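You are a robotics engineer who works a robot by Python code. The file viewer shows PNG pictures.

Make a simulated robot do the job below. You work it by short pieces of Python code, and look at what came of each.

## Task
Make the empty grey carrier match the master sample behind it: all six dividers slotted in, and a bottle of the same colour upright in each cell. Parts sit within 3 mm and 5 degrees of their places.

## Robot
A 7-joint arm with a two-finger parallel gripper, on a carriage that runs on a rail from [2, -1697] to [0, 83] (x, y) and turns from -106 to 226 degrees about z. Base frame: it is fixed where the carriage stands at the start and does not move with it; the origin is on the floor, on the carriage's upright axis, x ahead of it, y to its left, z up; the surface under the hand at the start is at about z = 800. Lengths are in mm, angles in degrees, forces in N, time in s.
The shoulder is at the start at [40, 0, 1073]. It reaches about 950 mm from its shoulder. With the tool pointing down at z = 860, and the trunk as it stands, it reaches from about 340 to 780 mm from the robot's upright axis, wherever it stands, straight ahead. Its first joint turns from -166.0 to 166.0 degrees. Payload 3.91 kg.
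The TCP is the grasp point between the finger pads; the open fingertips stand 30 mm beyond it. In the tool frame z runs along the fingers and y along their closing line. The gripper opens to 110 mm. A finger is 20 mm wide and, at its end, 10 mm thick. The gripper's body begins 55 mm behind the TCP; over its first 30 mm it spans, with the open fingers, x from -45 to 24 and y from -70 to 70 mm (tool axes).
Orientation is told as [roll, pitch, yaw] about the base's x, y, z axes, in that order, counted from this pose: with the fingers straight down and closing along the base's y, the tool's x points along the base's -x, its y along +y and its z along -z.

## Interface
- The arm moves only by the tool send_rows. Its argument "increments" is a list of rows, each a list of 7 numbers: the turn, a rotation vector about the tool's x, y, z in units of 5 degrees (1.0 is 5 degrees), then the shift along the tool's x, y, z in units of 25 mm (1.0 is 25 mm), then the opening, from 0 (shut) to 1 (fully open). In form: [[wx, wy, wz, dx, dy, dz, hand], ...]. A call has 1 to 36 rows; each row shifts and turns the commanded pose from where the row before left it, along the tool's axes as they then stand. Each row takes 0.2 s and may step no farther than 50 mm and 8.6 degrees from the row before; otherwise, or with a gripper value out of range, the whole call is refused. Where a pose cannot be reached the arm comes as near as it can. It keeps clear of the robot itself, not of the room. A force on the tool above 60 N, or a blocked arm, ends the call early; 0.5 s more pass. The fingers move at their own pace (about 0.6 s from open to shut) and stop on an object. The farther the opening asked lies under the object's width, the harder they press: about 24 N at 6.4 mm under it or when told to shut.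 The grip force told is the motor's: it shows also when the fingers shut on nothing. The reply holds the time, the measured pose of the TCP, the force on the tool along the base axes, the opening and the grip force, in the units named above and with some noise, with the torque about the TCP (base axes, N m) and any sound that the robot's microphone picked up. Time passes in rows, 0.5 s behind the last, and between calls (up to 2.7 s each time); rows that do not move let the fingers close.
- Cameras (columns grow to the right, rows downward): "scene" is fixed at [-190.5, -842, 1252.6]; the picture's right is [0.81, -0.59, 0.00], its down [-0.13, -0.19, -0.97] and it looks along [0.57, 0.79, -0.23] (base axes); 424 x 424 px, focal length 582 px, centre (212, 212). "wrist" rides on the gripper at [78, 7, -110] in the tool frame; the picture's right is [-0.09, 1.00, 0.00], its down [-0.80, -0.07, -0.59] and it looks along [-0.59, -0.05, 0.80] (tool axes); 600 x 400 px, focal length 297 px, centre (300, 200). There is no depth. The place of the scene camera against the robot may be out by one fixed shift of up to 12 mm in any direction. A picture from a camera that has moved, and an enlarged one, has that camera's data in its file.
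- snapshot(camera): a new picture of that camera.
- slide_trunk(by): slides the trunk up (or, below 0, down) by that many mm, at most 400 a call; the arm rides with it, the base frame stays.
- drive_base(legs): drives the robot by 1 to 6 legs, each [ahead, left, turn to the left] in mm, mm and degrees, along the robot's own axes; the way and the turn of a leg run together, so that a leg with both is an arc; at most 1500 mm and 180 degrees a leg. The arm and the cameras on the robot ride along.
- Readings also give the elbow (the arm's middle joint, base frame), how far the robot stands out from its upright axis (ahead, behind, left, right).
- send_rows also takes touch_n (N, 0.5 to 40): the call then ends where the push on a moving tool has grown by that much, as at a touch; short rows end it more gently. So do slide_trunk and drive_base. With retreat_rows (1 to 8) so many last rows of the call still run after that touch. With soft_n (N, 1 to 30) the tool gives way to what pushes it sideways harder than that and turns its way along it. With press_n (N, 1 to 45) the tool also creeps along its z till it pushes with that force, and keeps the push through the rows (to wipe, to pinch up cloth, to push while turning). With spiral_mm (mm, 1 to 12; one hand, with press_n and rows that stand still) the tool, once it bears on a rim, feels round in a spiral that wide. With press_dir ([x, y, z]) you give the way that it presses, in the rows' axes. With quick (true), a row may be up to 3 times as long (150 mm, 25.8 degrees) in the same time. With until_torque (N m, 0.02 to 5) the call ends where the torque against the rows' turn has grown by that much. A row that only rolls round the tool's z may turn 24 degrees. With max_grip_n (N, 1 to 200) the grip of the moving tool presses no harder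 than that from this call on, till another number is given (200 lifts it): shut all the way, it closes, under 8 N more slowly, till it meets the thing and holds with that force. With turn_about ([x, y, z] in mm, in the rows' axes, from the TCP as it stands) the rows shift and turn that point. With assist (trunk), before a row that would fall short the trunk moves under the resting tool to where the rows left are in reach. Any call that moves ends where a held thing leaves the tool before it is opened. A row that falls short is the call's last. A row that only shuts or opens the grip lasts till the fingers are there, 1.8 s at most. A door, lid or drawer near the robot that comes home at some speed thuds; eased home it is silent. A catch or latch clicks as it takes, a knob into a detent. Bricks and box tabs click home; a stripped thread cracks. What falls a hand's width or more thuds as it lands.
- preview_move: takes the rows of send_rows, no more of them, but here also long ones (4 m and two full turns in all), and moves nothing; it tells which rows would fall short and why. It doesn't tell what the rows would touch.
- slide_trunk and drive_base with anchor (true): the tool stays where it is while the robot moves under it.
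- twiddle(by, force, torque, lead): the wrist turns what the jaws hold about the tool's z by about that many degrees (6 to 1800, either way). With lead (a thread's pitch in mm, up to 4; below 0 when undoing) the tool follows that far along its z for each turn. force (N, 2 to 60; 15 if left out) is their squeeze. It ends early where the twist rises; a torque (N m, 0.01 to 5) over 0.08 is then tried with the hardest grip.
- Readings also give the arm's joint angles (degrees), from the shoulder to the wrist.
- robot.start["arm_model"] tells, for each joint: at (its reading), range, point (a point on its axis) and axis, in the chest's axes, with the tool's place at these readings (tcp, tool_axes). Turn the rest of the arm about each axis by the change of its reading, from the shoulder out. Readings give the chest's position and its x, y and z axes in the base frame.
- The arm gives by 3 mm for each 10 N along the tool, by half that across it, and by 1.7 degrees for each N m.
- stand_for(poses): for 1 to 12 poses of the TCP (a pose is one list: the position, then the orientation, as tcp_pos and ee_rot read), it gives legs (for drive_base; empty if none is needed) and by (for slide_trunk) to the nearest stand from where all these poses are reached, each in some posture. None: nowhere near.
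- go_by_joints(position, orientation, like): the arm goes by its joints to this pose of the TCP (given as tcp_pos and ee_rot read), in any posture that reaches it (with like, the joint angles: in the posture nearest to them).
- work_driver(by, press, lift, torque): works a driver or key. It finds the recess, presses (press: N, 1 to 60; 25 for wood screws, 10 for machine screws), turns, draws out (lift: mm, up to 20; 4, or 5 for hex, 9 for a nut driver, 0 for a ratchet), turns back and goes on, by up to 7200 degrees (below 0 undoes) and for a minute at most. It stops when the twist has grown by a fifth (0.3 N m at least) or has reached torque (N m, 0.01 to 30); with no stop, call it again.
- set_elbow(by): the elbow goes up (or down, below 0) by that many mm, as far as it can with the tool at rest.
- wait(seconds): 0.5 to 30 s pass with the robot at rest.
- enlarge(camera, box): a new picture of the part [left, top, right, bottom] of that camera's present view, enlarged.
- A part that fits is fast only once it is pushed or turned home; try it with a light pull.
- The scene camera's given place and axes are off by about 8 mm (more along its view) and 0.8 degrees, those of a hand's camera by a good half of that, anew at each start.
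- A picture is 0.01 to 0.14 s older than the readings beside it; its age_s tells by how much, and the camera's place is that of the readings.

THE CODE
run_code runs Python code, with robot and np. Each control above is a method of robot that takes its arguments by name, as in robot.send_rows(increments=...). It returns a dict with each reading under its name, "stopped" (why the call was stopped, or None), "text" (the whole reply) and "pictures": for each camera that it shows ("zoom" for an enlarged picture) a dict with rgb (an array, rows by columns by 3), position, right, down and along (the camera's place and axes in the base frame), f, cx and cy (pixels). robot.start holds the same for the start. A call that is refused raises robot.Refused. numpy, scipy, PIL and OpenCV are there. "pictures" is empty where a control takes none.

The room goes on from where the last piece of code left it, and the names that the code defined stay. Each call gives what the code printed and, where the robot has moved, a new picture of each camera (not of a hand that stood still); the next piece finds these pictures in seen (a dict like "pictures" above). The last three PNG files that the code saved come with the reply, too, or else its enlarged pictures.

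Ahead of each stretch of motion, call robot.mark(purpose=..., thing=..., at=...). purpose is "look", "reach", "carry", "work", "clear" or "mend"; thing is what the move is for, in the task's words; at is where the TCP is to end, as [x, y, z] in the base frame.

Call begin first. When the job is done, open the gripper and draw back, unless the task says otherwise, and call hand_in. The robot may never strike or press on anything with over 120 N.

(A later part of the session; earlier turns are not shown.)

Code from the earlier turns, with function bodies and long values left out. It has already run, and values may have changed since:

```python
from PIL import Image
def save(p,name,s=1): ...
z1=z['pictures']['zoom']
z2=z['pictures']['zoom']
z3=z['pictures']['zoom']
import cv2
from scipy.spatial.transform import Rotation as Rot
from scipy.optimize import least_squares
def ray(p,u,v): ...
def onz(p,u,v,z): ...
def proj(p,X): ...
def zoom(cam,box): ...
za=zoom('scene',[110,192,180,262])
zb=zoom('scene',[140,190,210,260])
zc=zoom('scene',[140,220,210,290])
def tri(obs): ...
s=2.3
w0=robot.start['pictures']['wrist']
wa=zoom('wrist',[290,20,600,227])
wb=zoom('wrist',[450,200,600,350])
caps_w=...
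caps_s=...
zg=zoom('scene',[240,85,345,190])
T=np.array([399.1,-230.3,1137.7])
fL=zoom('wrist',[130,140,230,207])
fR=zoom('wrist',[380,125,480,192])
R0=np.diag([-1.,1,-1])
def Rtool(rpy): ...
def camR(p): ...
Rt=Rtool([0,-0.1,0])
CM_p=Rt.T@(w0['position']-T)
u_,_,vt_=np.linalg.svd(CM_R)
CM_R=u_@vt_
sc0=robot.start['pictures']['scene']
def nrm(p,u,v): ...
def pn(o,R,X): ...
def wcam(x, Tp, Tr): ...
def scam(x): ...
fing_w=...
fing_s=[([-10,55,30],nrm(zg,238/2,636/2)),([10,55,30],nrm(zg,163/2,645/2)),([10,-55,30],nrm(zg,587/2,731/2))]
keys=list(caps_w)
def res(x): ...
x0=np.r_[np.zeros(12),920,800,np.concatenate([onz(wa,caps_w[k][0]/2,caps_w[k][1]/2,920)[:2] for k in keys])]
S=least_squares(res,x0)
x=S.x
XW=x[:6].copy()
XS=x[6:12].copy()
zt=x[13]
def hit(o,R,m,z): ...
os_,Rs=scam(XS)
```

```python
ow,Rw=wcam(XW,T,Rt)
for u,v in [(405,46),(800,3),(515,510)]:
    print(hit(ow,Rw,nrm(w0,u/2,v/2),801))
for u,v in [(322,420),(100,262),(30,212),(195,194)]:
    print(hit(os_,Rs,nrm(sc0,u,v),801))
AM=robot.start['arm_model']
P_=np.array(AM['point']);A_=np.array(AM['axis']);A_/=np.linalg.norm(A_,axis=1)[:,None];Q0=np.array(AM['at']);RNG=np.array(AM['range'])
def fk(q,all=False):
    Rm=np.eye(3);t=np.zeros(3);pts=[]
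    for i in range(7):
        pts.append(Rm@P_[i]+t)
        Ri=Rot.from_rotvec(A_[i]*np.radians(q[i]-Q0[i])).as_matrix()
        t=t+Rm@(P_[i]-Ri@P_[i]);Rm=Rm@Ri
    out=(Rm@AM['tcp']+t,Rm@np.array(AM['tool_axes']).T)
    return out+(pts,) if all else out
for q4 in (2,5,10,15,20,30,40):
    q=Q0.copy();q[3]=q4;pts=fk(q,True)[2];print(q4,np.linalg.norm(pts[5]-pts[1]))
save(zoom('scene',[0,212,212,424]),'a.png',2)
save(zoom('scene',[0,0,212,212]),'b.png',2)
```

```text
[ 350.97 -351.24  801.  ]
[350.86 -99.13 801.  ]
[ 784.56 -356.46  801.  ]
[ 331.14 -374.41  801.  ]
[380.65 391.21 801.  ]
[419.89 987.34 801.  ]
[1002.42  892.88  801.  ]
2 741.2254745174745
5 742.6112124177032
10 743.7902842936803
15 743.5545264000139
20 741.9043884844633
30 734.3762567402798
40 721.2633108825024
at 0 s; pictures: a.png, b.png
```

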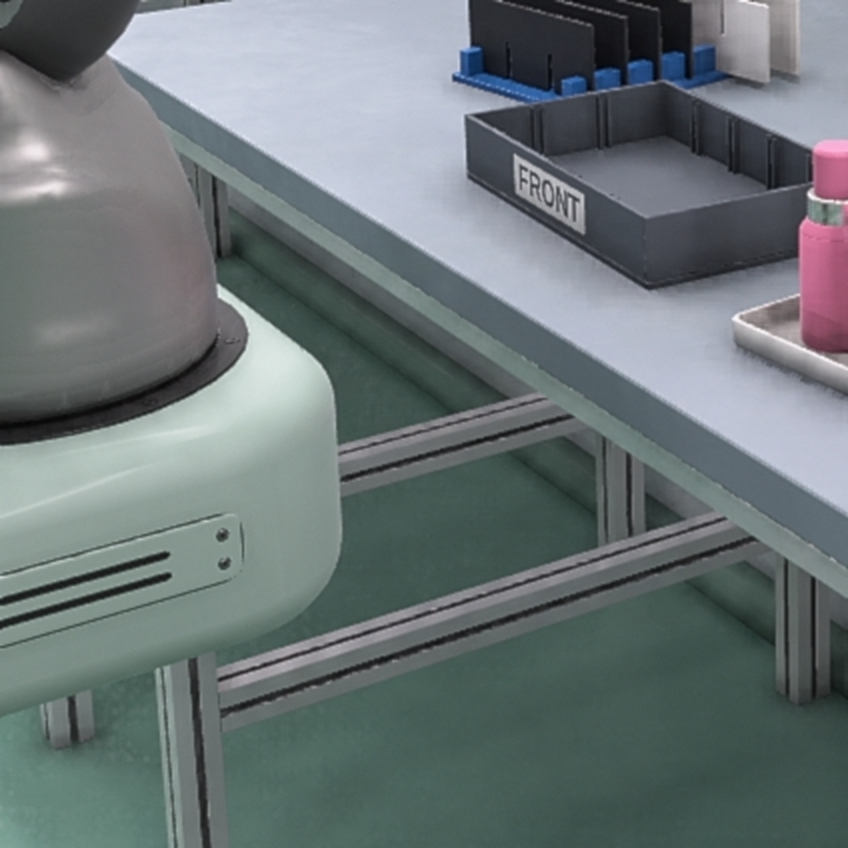

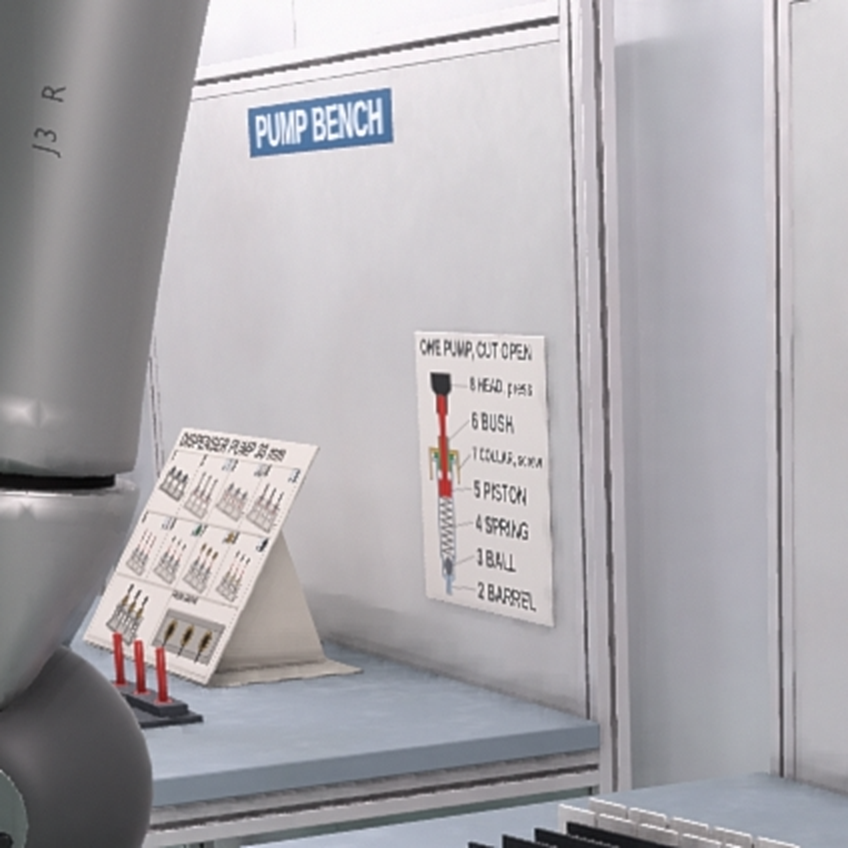

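```python
LOG=[]
def show(r):
    print('t',r['t'],'tcp',r['tcp_pos'],'rot',r['ee_rot'],'F',r['wrist_force'],'Tq',r['wrist_torque'],'w',r['width'],'g',r['grasp_force'],'stopped',r['stopped'])
robot.mark(purpose='reach',thing='white long divider',at=[660,520,900])
r=robot.drive_base(legs=[[0,87,0],[0,0,25]]); print(r['text']); LOG.append(r)
```

```text
t: 2.5
tcp_pos: [459.3, 55.1, 1139.6]
ee_rot: [-0.1, 0.0, 25.7]
wrist_force: [-0.3, -0.3, 0.8]
wrist_torque: [0.02, -0.01, 0.0]
width: 110.0
grasp_force: 0.1
joint angles: [27.0, 6.2, -6.0, 106.3, 0.7, 67.5, -33.3]
elbow: [111.2, 100.2, 1448.0]
trunk travel left (down, up): [-518.0, 72.0]
robot x, y, heading: [-1.2, 87.7, 25.7]
stands out: [453.0, 972.0, 242.0, 1847.0]
chest position: [-0.3, 87.4, 1073.6]
chest axes: [[0.9002, 0.4354, 0.0], [-0.4354, 0.9002, 0.0], [0.0, 0.0, 1.0]]
at 2 s; pictures: scene, wrist
```

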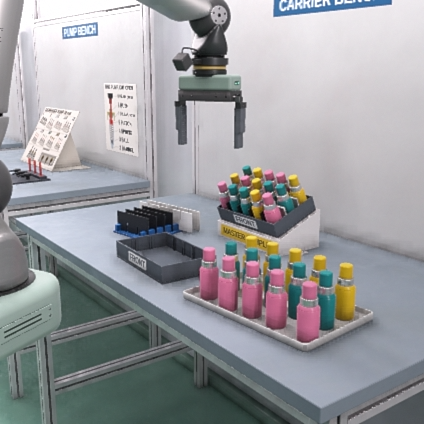

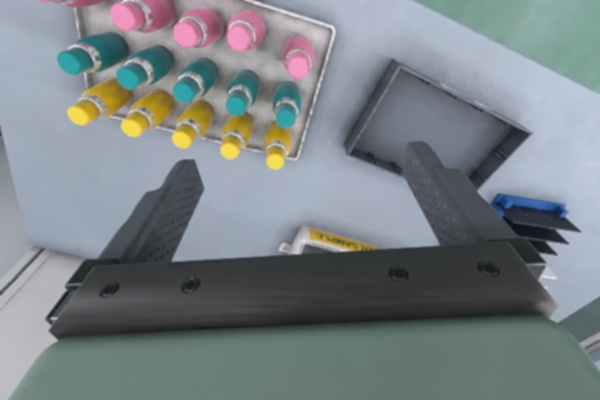

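```python
import pickle,time
VIEWS={}
def pose_from_cam(p):
    Rc=camR(p);u_,_,vt_=np.linalg.svd(Rc);Rc=u_@vt_
    Tr=Rc@CM_R.T; return np.array(p['position'])-Tr@CM_p,Tr
def mosaic(name,sc=4,box=(0,0,600,300)):
    tw,th=600//sc,400//sc
    img=np.zeros((400*sc,600*sc,3),np.uint8)
    for y0 in range(box[1],box[3],th):
        for x0 in range(box[0],box[2],tw):
            x0=min(x0,600-tw);y0=min(y0,400-th)
            p=zoom('wrist',[x0,y0,x0+tw,y0+th])
            img[y0*sc:y0*sc+400,x0*sc:x0*sc+600]=p['rgb']
    v=dict(p);v.update(rgb=img,f=296.6*sc,cx=300*sc,cy=200*sc)
    v['Tp'],v['Tr']=pose_from_cam(p)
    VIEWS[name]=v; print(name,p['f'],v['Tp'],Rot.from_matrix(v['Tr']@R0).as_euler('xyz',degrees=True))
    return v
def crop(v,box,name,s=2,pts=None,grid=True):
    x0,y0,x1,y1=box
    im=cv2.resize(np.ascontiguousarray(v['rgb'][y0:y1,x0:x1]),None,fx=s,fy=s,interpolation=cv2.INTER_CUBIC)
    if pts is not None:
        for u in pts: cv2.circle(im,(int(round(((u[0]-x0)*s-.5)*16)),int(round(((u[1]-y0)*s-.5)*16))),24,(255,0,0),-1,cv2.LINE_AA,4)
    Image.fromarray(im).save(name)
t0=time.time(); v=mosaic('A'); print(time.time()-t0)
crop(v,(1340,200,2340,1160),'a.png',1.2)
crop(v,(180,0,1380,720),'b.png',1)
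zgA=zoom('scene',[160,70,260,170]); save(zgA,'c.png',2)
```

```text
A 1186.5 [ 459.79   54.46 1137.01] [-0.   -0.18 25.89]
5.377949953079224
at 2 s; pictures: a.png, b.png, c.png
```

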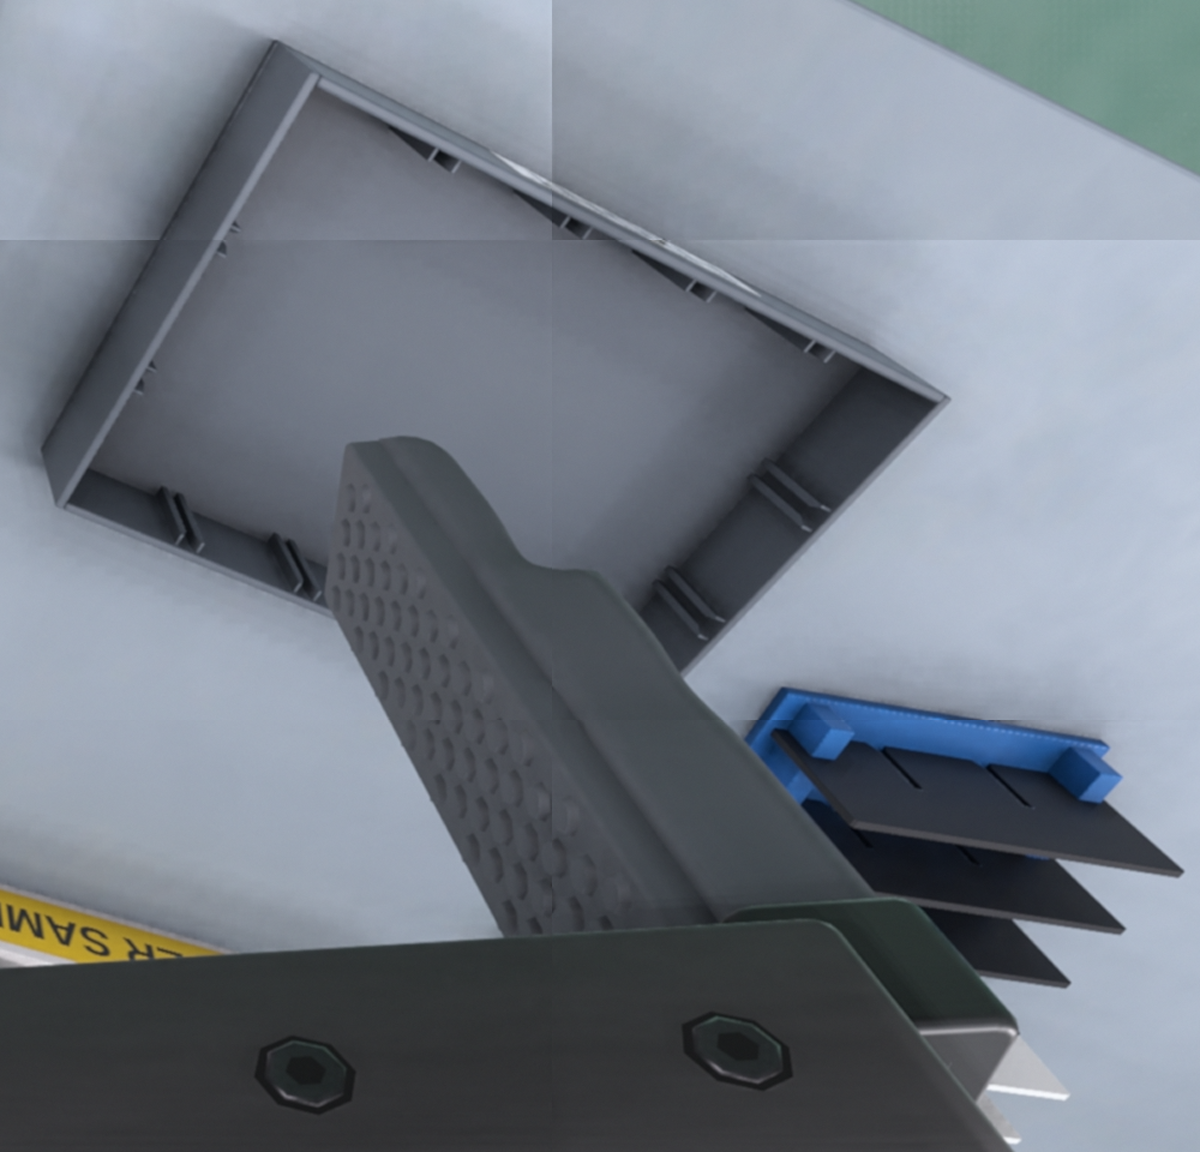

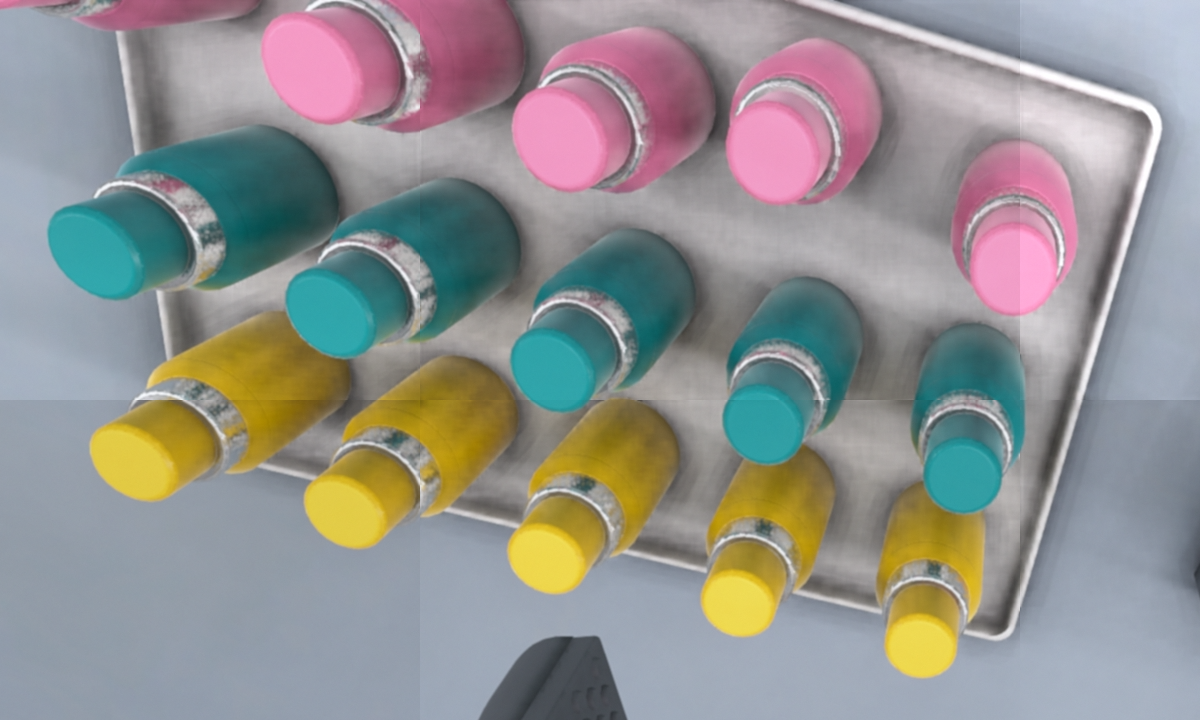

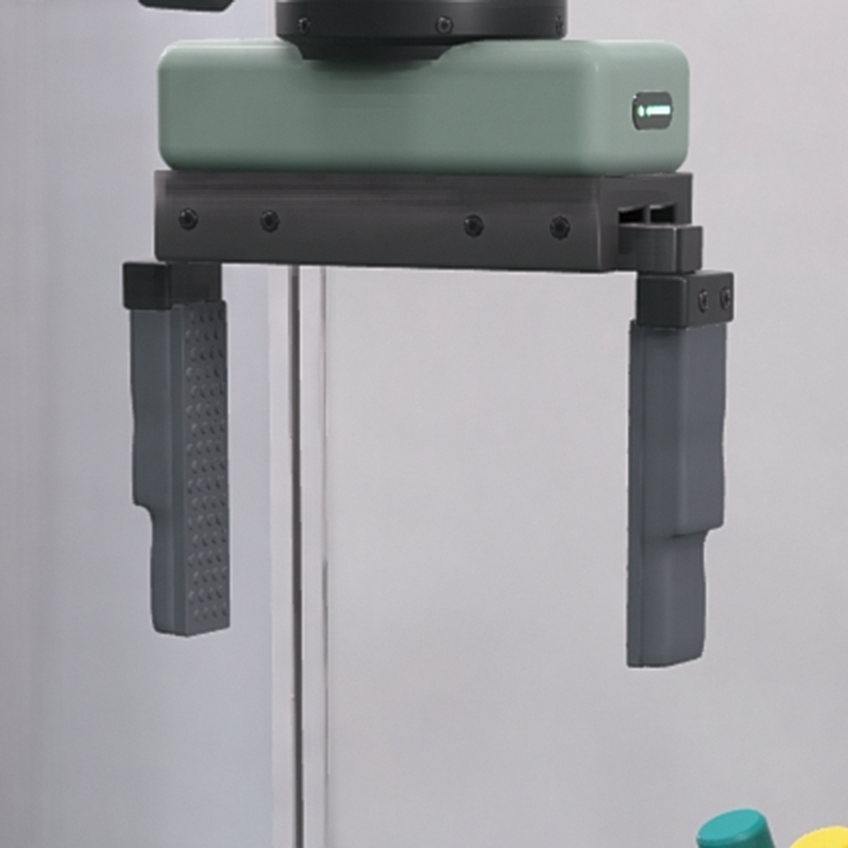

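```python
PAIRS=[(robot.start['tcp_pos'],robot.start['ee_rot'],w0),(r['tcp_pos'],r['ee_rot'],VIEWS['A'])]
def refit_CM():
    global CM_p,CM_R
    Rs_=Rot.from_matrix([Rtool(b).T@camR(c) for a,b,c in PAIRS]); CM_R=Rs_.mean().as_matrix()
    ps=np.array([CM_R@camR(c).T@(np.array(c['position'])-a) for a,b,c in PAIRS]); 
    return ps.mean(0),ps.std(0)
print(refit_CM()); CM_p=np.array([78.,7,-110])
VIEWS['0']=dict(w0)
OBS=[] # (view,name,normalised xy,sigma rad)
def add(view,name,p,u,v,sig=1.0): OBS.append((view,name,nrm(p,u,v),sig*1e-3))
for k,(a,b) in caps_w.items(): add('0',k,wa,a/2,b/2,2)
for k,(a,b) in caps_s.items(): add('S',k,z3,a/2,b/2,1)
for k,(a,b) in dict(p2=(311,69),p3=(560,139),p4=(773,153),p5=(1013,268),t1=(95,252),t2=(331,310),t3=(553,369),t4=(764,424),t5=(963,476),y1=(131,461),y2=(345,510),y3=(547,557),y4=(739,603),y5=(921,646)).items(): add('A',k,VIEWS['A'],180+a,b,1.5)
for k,(a,b) in dict(cFRb=(275,40),cFRt=(316,73),cFLt=(950,399),cBRt=(60,508),cBRb=(41,451),b1R=(855,826),b1L=(1182,873),b2L=(1124,930),b3L=(1069,985),w1L=(1068,1097),w2L=(1019,1141)).items(): add('A',k,VIEWS['A'],1340+a/1.2,200+b/1.2,1.5)
add('0','cBRb',wa,1016/2,457/2,2);add('0','cBRt',wa,1088/2,499/2,2)
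for k,(p,a,b) in dict(cFRb=(zc,305,897),cFRt=(zc,296,648),cFLt=(za,86,680),w1L=(za,417,127),w2L=(za,523,105),b1L=(za,103,257),b1R=(za,533,365),b2L=(za,220,232),b3L=(za,335,208)).items(): add('S',k,p,a/2.3,b/2.3,.5)
FING=[(X,m) for X,m in fing_w]
FS=[('0',X,m) for X,m in fing_s]+[('A',[-10,55,30],nrm(zgA,229/2,628/2)),('A',[10,55,30],nrm(zgA,187/2,636/2)),('A',[10,-55,30],nrm(zgA,627/2,666/2))]
def vcam(view,xw=None,xs=None):
    if view=='S': return scam(XS if xs is None else xs)
    Tp,Tr=pose_from_cam(VIEWS[view]); return wcam(XW if xw is None else xw,Tp,Tr)
def tri2(obs):
    A=np.zeros((3,3));b=np.zeros(3)
    for view,m in obs:
        o,R=vcam(view);d=R@np.r_[m,1];d/=np.linalg.norm(d);M=np.eye(3)-np.outer(d,d);A+=M;b+=M@o
    return np.linalg.solve(A,b)
def BA(verbose=True):
    global XW,XS,PTS
    names=sorted({o[1] for o in OBS if sum(q[1]==o[1] for q in OBS)>1}); idx={n:i for i,n in enumerate(names)}
    obs=[o for o in OBS if o[1] in idx]
    P0=np.array([tri2([(o[0],o[2]) for o in obs if o[1]==n]) for n in names])
    views=sorted({o[0] for o in obs}); poses={w:pose_from_cam(VIEWS[w]) for w in VIEWS}
    def f(x):
        r=[x[:3]/3,x[3:6]/.35,x[6:9]/9,x[9:12]/.6];P=x[12:].reshape(-1,3)
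        C={w:(scam(x[6:12]) if w=='S' else wcam(x[:6],*poses[w])) for w in views}
        o,R=wcam(x[:6],np.zeros(3),np.eye(3))
        for X,m in FING: r.append((pn(o,R,X)-m)*160/0.6)
        for w,X,m in FS: r.append((pn(*C['S'],poses[w][0]+poses[w][1]@X)-m)*900/0.8)
        for w,n,m,sg in obs: r.append((pn(*C[w],P[idx[n]])-m)/sg)
        return np.concatenate(r)
    S=least_squares(f,np.r_[XW,XS,P0.ravel()],loss='soft_l1',f_scale=2);x=S.x
    XW=x[:6];XS=x[6:12];PTS={n:x[12+3*i:15+3*i] for n,i in idx.items()}
    sd=np.sqrt(np.diag(np.linalg.inv(S.jac.T@S.jac)))
    print('XW',XW,sd[:6],'XS',XS,'cost',S.cost,'n',len(S.fun)-len(x))
    k=12+2*len(FING)+2*len(FS); print('fing',S.fun[12:k])
    for o,rr in zip(obs,S.fun[k:].reshape(-1,2)):
        if np.abs(rr).max()>2.5: print('  big',o[0],o[1],rr)
    if verbose:
        for n,i in idx.items(): print(n,PTS[n],sd[12+3*i:15+3*i])
BA()
```

```text
(array([  77.81,    6.18, -110.63]), array([0.08, 0.39, 1.3 ]))
XW [ 2.07 -1.12 -1.06  0.54  0.2   0.15] [0.88 0.65 0.62 0.26 0.16 0.07] XS [ 2.22 -3.73  6.73 -0.89  0.08  0.73] cost 17.463217258604008 n 68
fing [ 1.64  0.25  0.76 -2.23 -1.36 -0.09 -1.36  0.6   1.07 -0.44  0.01  0.1  -1.   -0.9   0.92 -0.6   0.38  0.04 -1.31 -0.87]
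b1L [539.17 618.12 859.28] [2.47 4.96 2.94]
b1R [564.26 487.36 859.35] [2.36 3.59 2.53]
b2L [568.67 623.32 859.  ] [2.73 5.27 3.02]
b3L [599.17 629.89 858.19] [3.02 5.61 3.12]
cBRb [556.67 167.97 802.58] [2.37 1.62 2.99]
cBRt [557.62 170.02 840.98] [2.19 1.54 2.69]
cFLt [428.09 409.41 840.01] [1.57 2.28 2.26]
cFRb [416.36 176.   800.09] [1.49 1.08 1.75]
cFRt [416.76 176.86 840.58] [1.31 1.01 1.63]
p1 [ 474.08 -206.    906.17] [1.43 0.98 1.47]
p2 [ 471.54 -129.02  905.38] [1.09 0.83 1.05]
p3 [465.13 -69.29 905.38] [1.07 0.75 1.1 ]
p4 [449.04 -17.77 905.55] [1.05 0.7  1.18]
p5 [452.91  49.51 905.83] [1.1  0.72 1.34]
t1 [ 536.91 -182.7   904.02] [1.25 1.   1.12]
t2 [ 530.54 -123.03  904.02] [1.24 0.91 1.12]
t3 [524.5  -63.18 904.73] [1.26 0.9  1.36]
t4 [518.65  -3.46 904.52] [1.24 0.8  1.24]
t5 [512.85  56.18 904.46] [1.29 0.82 1.36]
w1L [650.69 686.82 857.73] [3.73 6.93 3.47]
w2L [680.51 691.92 857.36] [4.09 7.29 3.58]
y1 [ 596.33 -176.97  903.75] [1.39 1.08 1.23]
y2 [ 590.19 -116.98  903.59] [1.38 1.   1.24]
y3 [584.05 -57.12 903.75] [1.46 0.97 1.44]
y4 [578.14   2.75 904.18] [1.5  0.91 1.54]
y5 [571.88  62.21 904.72] [1.5  0.93 1.42]
at 2 s; pictures: none, as the robot has not moved
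```

```python
for k,(pw,ps) in dict(mFR=((1160,440),(405,315)),mMR=((1140,582),(497,252)),mBR=((1115,712),(585,189)),mFRt=((912,281),(447,521))).items():
    X=tri2([('0',nrm(wb,pw[0]/2,pw[1]/2)),('S',nrm(z2,ps[0]/2,ps[1]/2))]); print(k,X)
Xm=tri2([('0',nrm(wb,1160/2,440/2)),('S',nrm(z2,405/2,315/2))])
o,R=vcam('S')
for k,(a,b) in dict(F1=(83,235),F2=(157,254),F3=(235,273),F4=(317,294),F5=(405,315)).items(): print(k,hit(o,R,nrm(z2,a/2,b/2),Xm[2]))
print('stand',hit(o,R,nrm(z2,57/2,598/2),800),'tray top FL',hit(o,R,nrm(z2,50/2,403/2),tri2([('0',nrm(wb,912/2,281/2)),('S',nrm(z2,447/2,521/2))])[2]))
zz=zoom('scene',[130,0,290,160]); save(zz,'a.png',2.3); print(zz['f'])
zz2=zoom('wrist',[485,188,585,255]); save(zz2,'b.png',2)
```

```text
mFR [739.97 203.8  948.58]
mMR [788.25 209.12 963.86]
mBR [828.23 206.25 982.32]
mFRt [740.02 178.55 880.18]
F1 [738.4  387.02 948.58]
F2 [738.14 340.85 948.58]
F3 [739.01 295.85 948.58]
F4 [738.77 249.37 948.58]
F5 [740.15 203.8  948.58]
stand [738.07 405.55 800.  ] tray top FL [733.89 403.21 880.18]
1543.5
at 2 s; pictures: a.png, b.png
```

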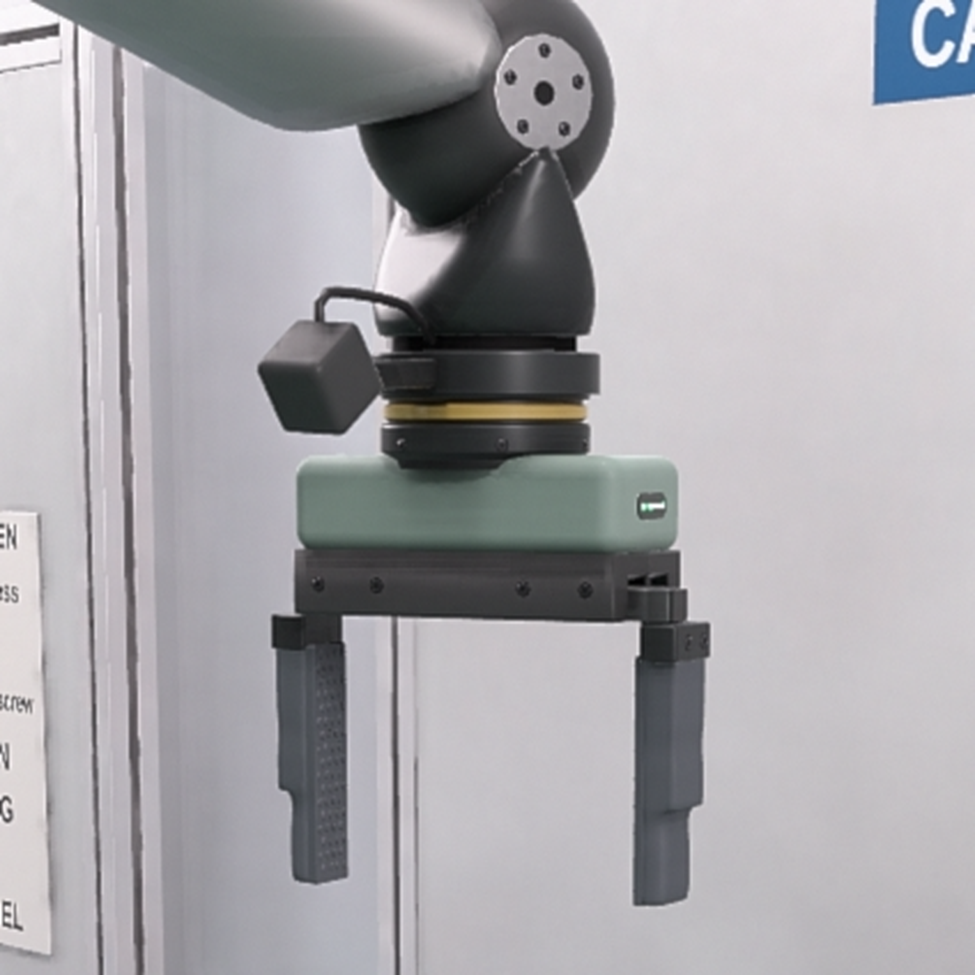

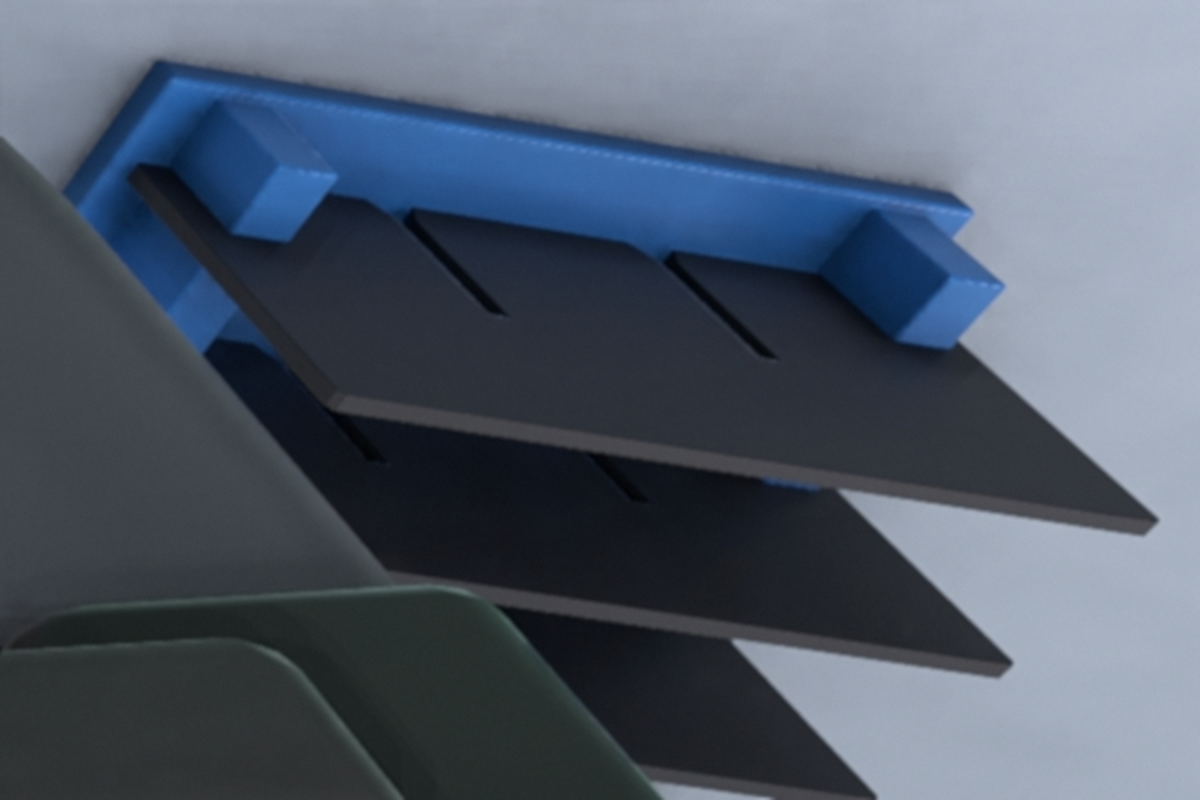

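```python
from scipy.spatial.transform import Slerp
def Rz(a): return Rot.from_euler('z',a,degrees=True).as_matrix()
def ori(yaw,tilt=0,lean=0):
    # tilt: fingers point toward the camera side (about closing axis); lean: about the horizontal line in the pad plane
    return Rz(yaw)@Rot.from_euler('x',lean,degrees=True).as_matrix()@Rot.from_euler('y',tilt,degrees=True).as_matrix()@R0
def rpy(R): return Rot.from_matrix(R@R0).as_euler('xyz',degrees=True)
def now():
    p=robot.snapshot(camera='wrist')['pictures']['wrist']; return pose_from_cam(p)
GRIP=[1.0]
def rows_from(p,R,poses):
    out=[]
    for q,Q,h in poses:
        w=Rot.from_matrix(R.T@Q).as_rotvec(degrees=True)/5; d=R.T@(q-p)/25
        out.append([float(a) for a in (*w,*d,np.clip(h,0,1))]); p,R=q,Q
    return out
def path(p,R,wps,v=42,wv=7.5,blend=25,acc=0.4,vend=None):
    """wps: list of (pos,R,opening mm or None). corners rounded by smoothing; returns poses per row"""
    P=[np.array(p,float)];Rs=[R];H=[GRIP[0]]
    for w in wps:
        P.append(np.array(w[0],float));Rs.append(w[1] if w[1] is not None else Rs[-1]);H.append(H[-1] if len(w)<3 or w[2] is None else w[2]/110)
    L=[max(np.linalg.norm(P[i+1]-P[i])/(wps[i][3] if len(wps[i])>3 else v),Rot.from_matrix(Rs[i].T@Rs[i+1]).magnitude()*57.3/wv,1e-3) for i in range(len(wps))]
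    S=np.r_[0,np.cumsum(L)];sl=Slerp(S,Rot.from_matrix(Rs));P=np.array(P)
    tot=S[-1];n=1
    while True:
        sp=np.minimum(1,np.minimum((np.arange(n)+1)*acc,(n-np.arange(n))*acc))
        if sp.sum()>=tot-1e-6: break
        n+=1
    ss=np.minimum(np.cumsum(sp)*tot/sp.sum(),tot)
    out=[]
    for k,s_ in enumerate(ss):
        b=min(blend/v,s_,tot-s_); g=np.clip(s_+np.linspace(-b,b,9),0,tot)
        q=np.array([np.interp(g,S,P[:,j]).mean() for j in range(3)])
        out.append((q,sl(g).mean().as_matrix(),float(np.interp(s_,S,H))))
    return out
def rec(r):
    LOG.append({k:v for k,v in r.items() if k!='pictures'})
    if r.get('pictures') and 'wrist' in r['pictures']:
        pw=r['pictures']['wrist'];PAIRS.append((r['tcp_pos'],r['ee_rot'],{k:v for k,v in pw.items() if k!='rgb'}))
    show(r)
def go(wps,preview=False,extra=0,**kw):
    pk={k:kw.pop(k) for k in ('v','wv','blend','acc') if k in kw}
    p,R=now(); ps=path(p,R,wps,**pk); ps+= [ps[-1]]*extra
    rows=rows_from(p,R,ps)
    if preview: 
        r=robot.preview_move(increments=rows); print(len(rows),r['text']); return r
    r=robot.send_rows(increments=rows,**kw); GRIP[0]=rows[-1][6]; rec(r)
    q,Q=now(); print('  rows',len(rows),'cam-pose',q,rpy(Q),'err',q-ps[-1][0],Rot.from_matrix(Q@ps[-1][1].T).as_rotvec(degrees=True))
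    return r
Rw1=ori(-79,36); print(Rw1,rpy(Rw1))
go([([500,235,1035],Rw1,110)],preview=True)
go([([500,235,1035],Rw1,110),([665,540,940],Rw1,17)],preview=True)
go([([500,235,1035],Rw1,110),([665,540,940],Rw1,17),([674,563,868],Rw1,17)],preview=True)
```

```text
[[-0.15  0.98 -0.11]
 [ 0.79  0.19  0.58]
 [ 0.59  0.   -0.81]] [ -0.  36. -79.]
17 every row is in reach
25 every row is in reach
27 every row is in reach
at 2 s; pictures: scene, wrist
```

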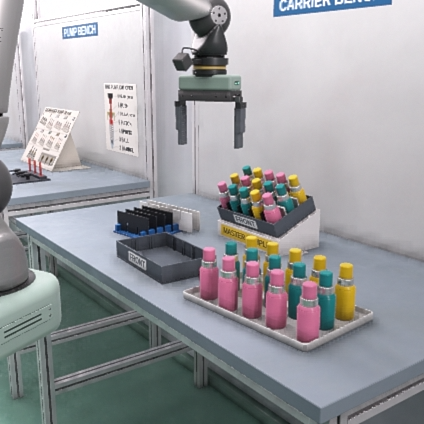

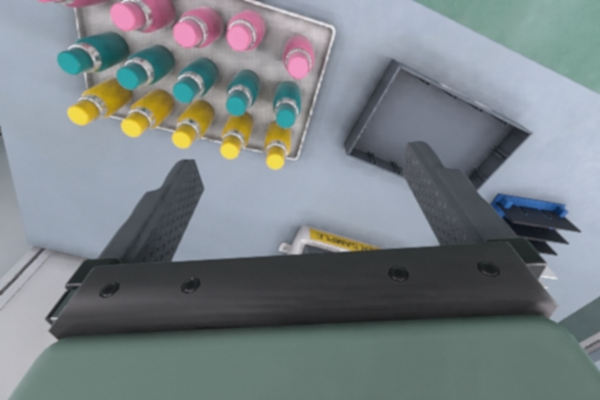

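```python
robot.mark(purpose='reach',thing='white long divider',at=[674,563,868])
r=go([([495,235,1020],Rw1,110)]); print(r['text'])
v=mosaic('B')
crop(v,(700,0,1700,1100),'a.png',1.2)
```

```text
t 6.4 tcp [493.1, 235.4, 1019.5] rot [0.0, 36.1, -79.1] F [0.3, -0.6, -0.4] Tq [-0.01, -0.02, -0.01] w 110.0 g 0.0 stopped None
  rows 17 cam-pose [ 494.58  236.06 1019.67] [ -0.08  35.99 -79.21] err [-0.42  1.06 -0.33] [-0.02  0.06 -0.16]
t: 6.4
tcp_pos: [493.1, 235.4, 1019.5]
ee_rot: [0.0, 36.1, -79.1]
wrist_force: [0.3, -0.6, -0.4]
wrist_torque: [-0.01, -0.02, -0.01]
width: 110.0
grasp_force: 0.0
joint angles: [17.7, 24.6, -8.1, 108.7, 44.6, 63.1, 53.0]
elbow: [226.9, 126.2, 1403.0]
joints allow a turn about the tool's z of: [130.0, -310.0]
trunk travel left (down, up): [-518.0, 72.0]
robot x, y, heading: [-1.2, 87.7, 25.7]
stands out: [579.0, 973.0, 241.0, 1847.0]
chest position: [-0.3, 87.3, 1073.6]
chest axes: [[0.9001, 0.4358, 0.0001], [-0.4358, 0.9001, 0.0001], [0.0, -0.0001, 1.0]]
B 1186.5 [ 494.58  236.06 1019.67] [ -0.08  35.99 -79.21]
at 6 s; pictures: scene, wrist, a.png
```

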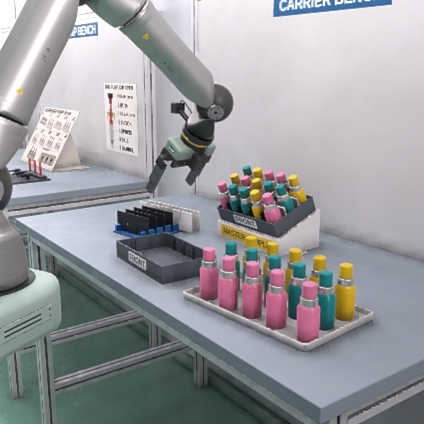

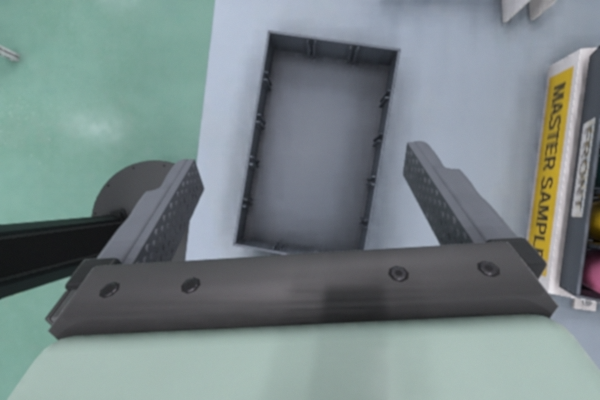

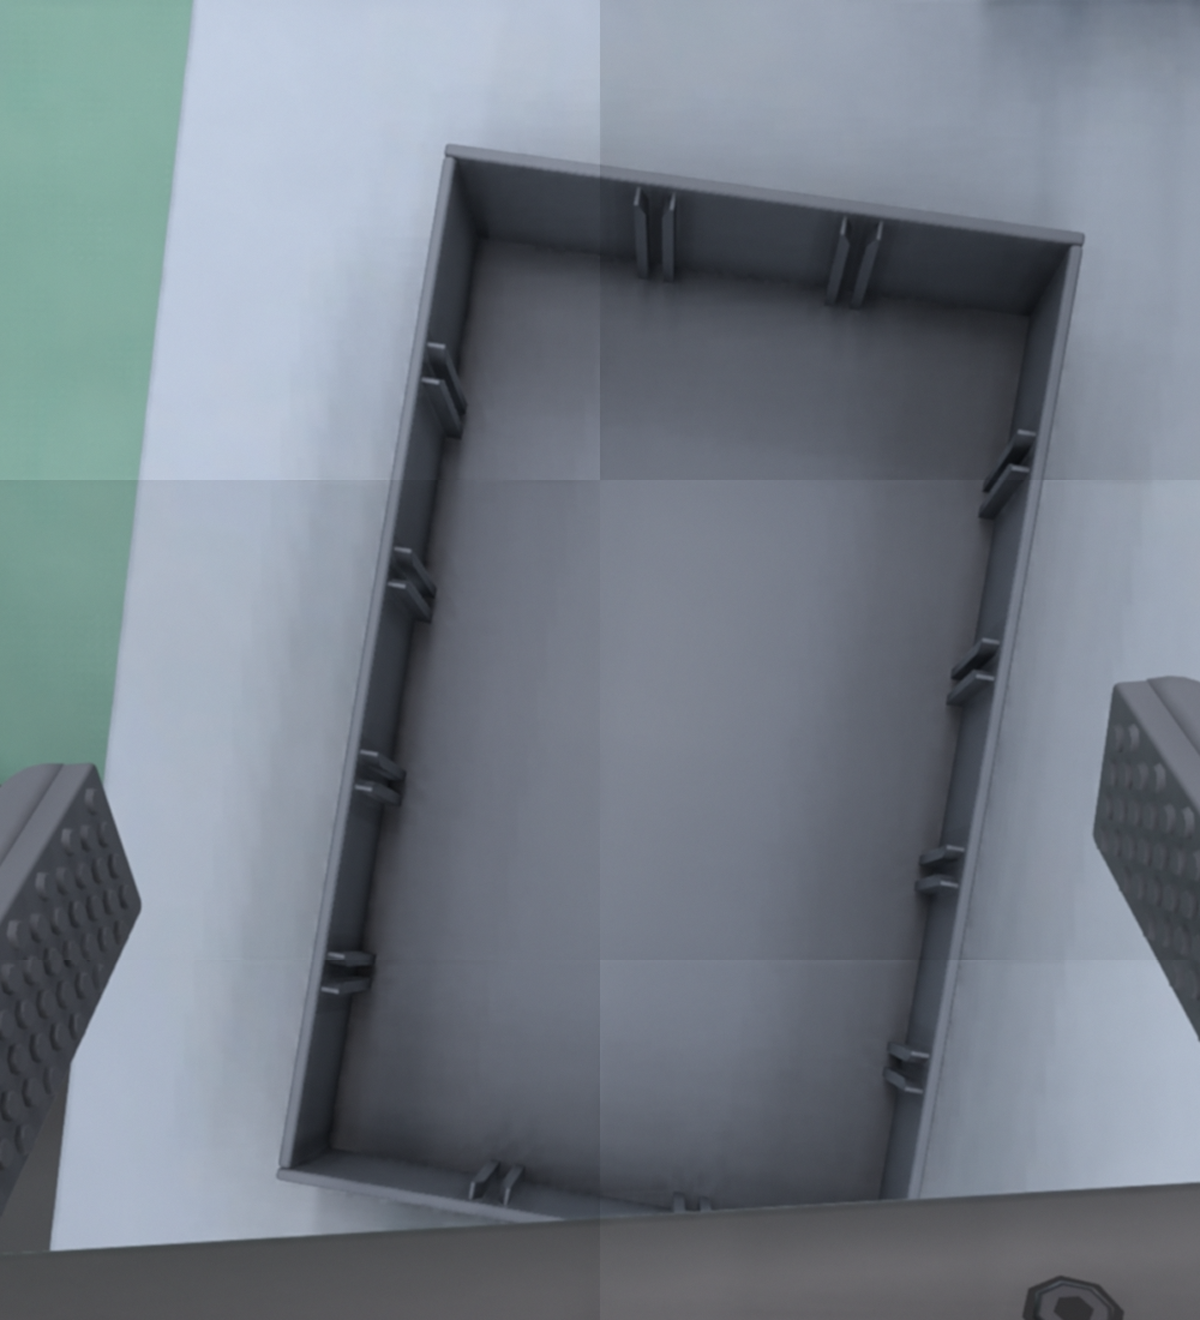

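```python
def sheet(items,name,half=30,s=5,cols=4):
    """items: (view dict, (u,v), label); crops centred on (u,v) with a cross"""
    tiles=[]
    for v,(a,b),lab in items:
        M=np.array([[s,0,s*(half-a)+(s-1)/2],[0,s,s*(half-b)+(s-1)/2]],float)
        t=cv2.warpAffine(np.ascontiguousarray(v['rgb']),M,(2*half*s,2*half*s),flags=cv2.INTER_CUBIC)
        g=t.astype(float);lo,hi=np.percentile(g,[0.5,99.5]);t=np.clip((g-lo)/(hi-lo+1e-6)*235+10,0,255).astype(np.uint8)
        c=half*s
        for d in ((1,0),(-1,0),(0,1),(0,-1)): cv2.line(t,(c+4*d[0],c+4*d[1]),(c+14*d[0],c+14*d[1]),(255,0,0),1)
        cv2.putText(t,lab,(4,16),0,.55,(255,255,0),1,cv2.LINE_AA);t[-1]=255;t[:,-1]=255;tiles.append(t)
    while len(tiles)%cols: tiles.append(np.zeros_like(tiles[0]))
    Image.fromarray(np.vstack([np.hstack(tiles[i:i+cols]) for i in range(0,len(tiles),cols)])).save(name)
B=VIEWS['B'];A=VIEWS['A']
cb=lambda a,b:(700+a/1.2,b/1.2); ca=lambda a,b:(1340+a/1.2,200+b/1.2)
sheet([(B,cb(446,143),'B FL'),(B,cb(1085,233),'B BL'),(B,cb(276,1176),'B FR'),(B,cb(1114,684),'fingR1'),(A,ca(950,399),'A FL'),(A,ca(316,73),'A FR'),(A,ca(60,508),'A BR'),(B,cb(1093,836),'fingR2'),(B,cb(95,764),'fingL1'),(B,cb(142,908),'fingL2'),(A,ca(275,40),'A FRb'),(A,ca(41,451),'A BRb')],'a.png')
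crop(B,(1900,0,2400,300),'b.png',2.4)
zgB=zoom('scene',[135,125,215,205]); save(zgB,'c.png',2)
```

```text
at 6 s; pictures: a.png, b.png, c.png
```

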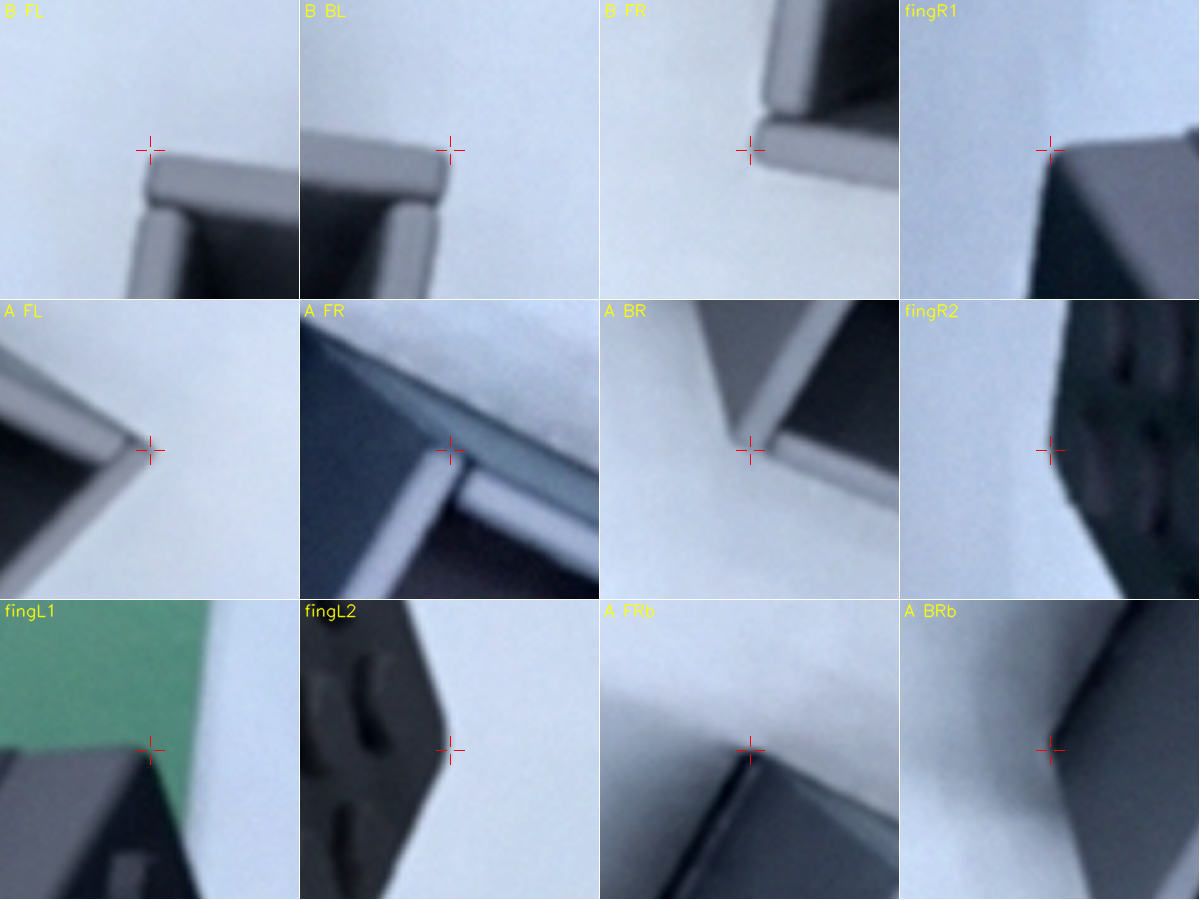

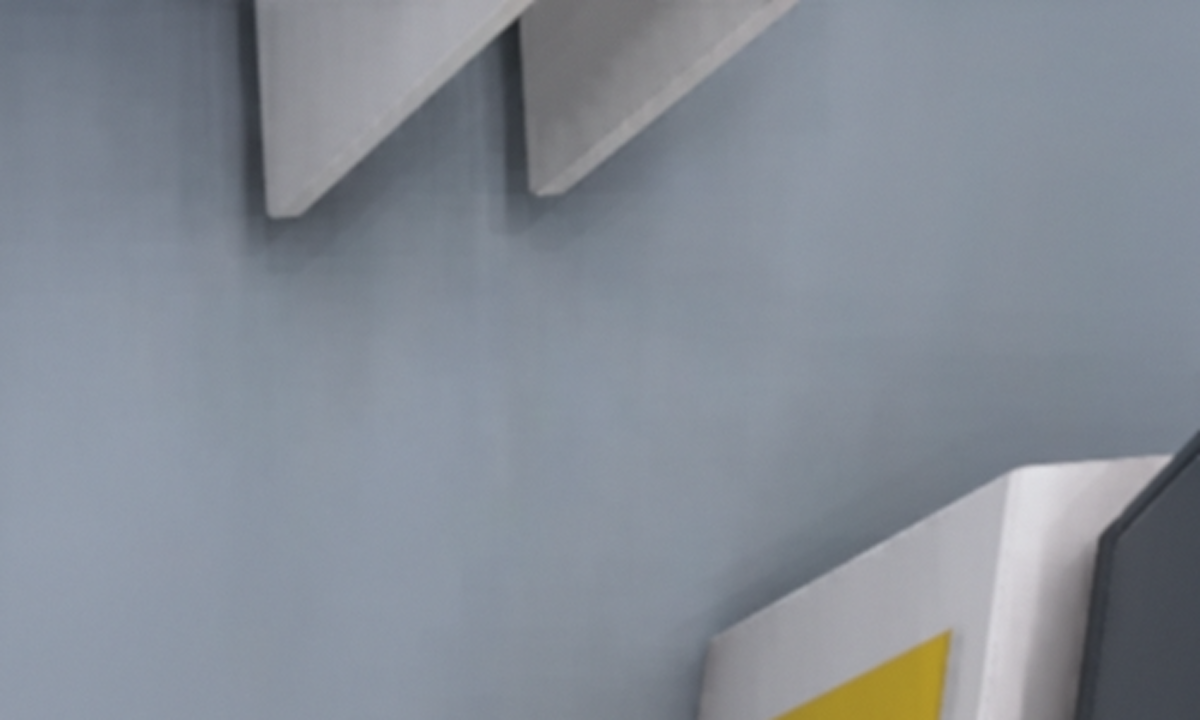

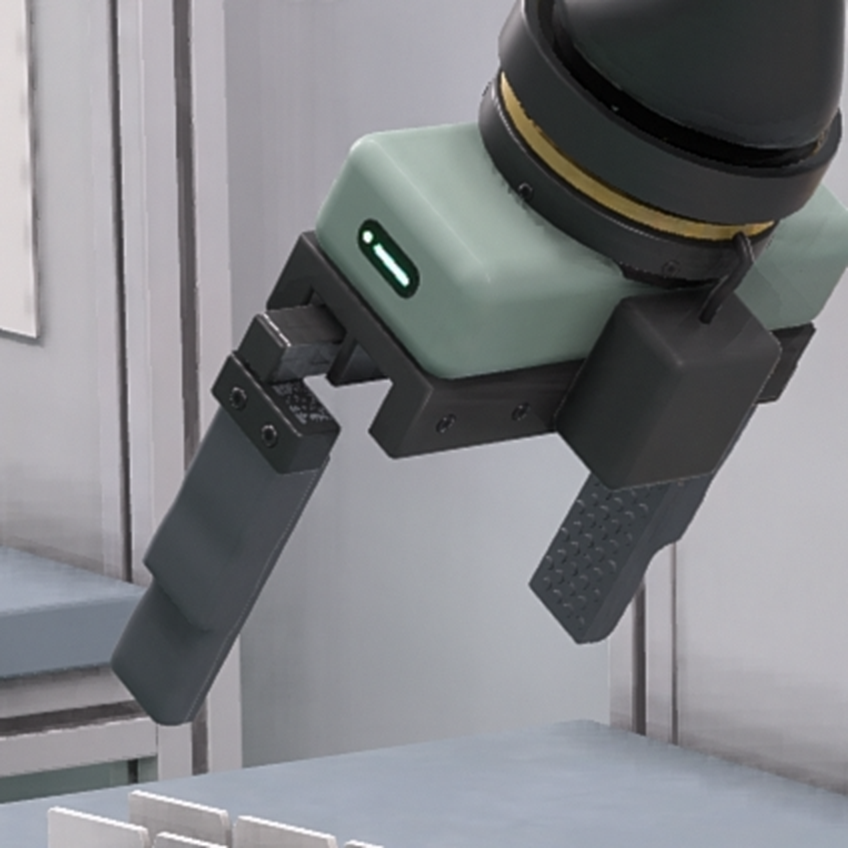

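```python
def rm(view,name):
    global OBS; OBS=[o for o in OBS if not(o[0]==view and o[1]==name)]
def addv(view,name,uv,d=(0,0),s=5,sig=1.0):
    rm(view,name); add(view,name,VIEWS[view],uv[0]+d[0]/s,uv[1]+d[1]/s,sig)
addv('B','cFLt',cb(446,143),(0,2)); addv('B','cBLt',cb(1085,233),(0,0)); addv('B','cFRt',cb(276,1176),(2,15))
addv('A','cFLt',ca(950,399),(3,0)); addv('A','cFRt',ca(316,73),(-12,-6)); addv('A','cBRt',ca(60,508),(-6,3))
add('S','cBLt',za,784/2.3,558/2.3,.5)
addv('B','w1Rb',(1900+270/2.4,219/2.4),sig=1.5); addv('B','w2Rb',(1900+530/2.4,197/2.4),sig=1.5)
add('S','w1Rb',zb,722/2.3,600/2.3,.7); add('S','w2Rb',zb,826/2.3,570/2.3,.7)
FING=[([9.7,55,30],nrm(B,*(np.array(cb(1114,684))+[-.2,-.6]))),([-9.7,55,30],nrm(B,*cb(1093,836))),([9.7,-55,30],nrm(B,*(np.array(cb(95,764))+[0,-.6]))),([-9.7,-55,30],nrm(B,*(np.array(cb(142,908))+[0,-1.5])))]
FS+= [('B',[10,55,30],nrm(zgB,529/2,584/2)),('B',[-10,55,30],nrm(zgB,579/2,644/2))]
BA(); print(refit_CM())
for n in ('cFLt','cBLt','cFRt','cBRt'): print(n,PTS[n])
print(np.linalg.norm(PTS['cFLt']-PTS['cFRt']),np.linalg.norm(PTS['cBLt']-PTS['cBRt']),np.linalg.norm(PTS['cFLt']-PTS['cBLt']),np.linalg.norm(PTS['cFRt']-PTS['cBRt']))
```

```text
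XW [ 2.54 -0.92 -1.27  0.24  0.13  0.09] [0.63 0.53 0.58 0.11 0.07 0.05] XS [-1.49 -5.76  1.88 -0.59  0.2   0.41] cost 21.009907547261115 n 79
fing [-1.45 -0.3  -1.4  -0.04  2.   -0.25  2.05 -0.08  1.01 -0.6   0.03 -0.27 -1.27 -1.5   1.12 -0.12  0.62  0.37 -1.3  -0.24 -1.   -0.66 -0.52 -0.31]
b1L [540.66 617.92 860.75] [1.32 3.21 1.92]
b1R [565.82 487.31 860.84] [1.29 2.43 1.75]
b2L [570.09 622.91 860.77] [1.51 3.42 2.01]
b3L [600.51 629.25 860.27] [1.72 3.65 2.11]
cBLt [572.15 404.13 839.45] [0.48 0.94 1.45]
cBRb [559.49 168.92 801.35] [1.31 1.44 2.56]
cBRt [560.29 170.3  840.91] [1.09 1.08 2.08]
cFLt [429.8  410.54 840.  ] [0.34 0.83 1.13]
cFRb [418.4  176.37 799.71] [0.63 0.82 1.18]
cFRt [418.51 175.97 840.75] [0.36 0.37 0.9 ]
p1 [ 475.78 -206.38  906.01] [1.03 0.75 1.45]
p2 [ 473.12 -129.23  905.27] [0.58 0.47 1.01]
p3 [466.7  -69.39 905.25] [0.55 0.43 1.03]
p4 [450.57 -17.78 905.29] [0.53 0.44 1.06]
p5 [454.45  49.65 905.53] [0.54 0.55 1.14]
t1 [ 538.65 -183.02  904.3 ] [0.71 0.55 1.1 ]
t2 [ 532.25 -123.23  904.3 ] [0.71 0.49 1.1 ]
t3 [526.13 -63.22 905.08] [0.77 0.58 1.32]
t4 [520.32  -3.44 904.7 ] [0.68 0.51 1.17]
t5 [514.52  56.32 904.55] [0.69 0.61 1.2 ]
w1L [651.76 685.57 860.43] [2.22 4.51 2.39]
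w1Rb [692.5  463.71 802.38] [1.28 1.65 2.19]
w2L [681.44 690.42 860.37] [2.48 4.77 2.49]
w2Rb [722.07 468.87 802.55] [1.49 1.73 2.26]
y1 [ 598.2  -177.26  904.4 ] [0.84 0.57 1.17]
y2 [ 592.   -117.16  904.23] [0.85 0.52 1.2 ]
y3 [585.77 -57.13 904.51] [0.96 0.6  1.39]
y4 [579.81   2.82 904.99] [0.99 0.6  1.46]
y5 [573.64  62.34 905.21] [0.89 0.68 1.28]
(array([  77.81,    6.18, -110.63]), array([0.08, 0.39, 1.3 ]))
cFLt [429.8  410.54 840.  ]
cBLt [572.15 404.13 839.45]
cFRt [418.51 175.97 840.75]
cBRt [560.29 170.3  840.91]
234.83783489241725 234.13762518402964 142.48670746819315 141.88546367944497
at 6 s; pictures: none, as the robot has not moved
```

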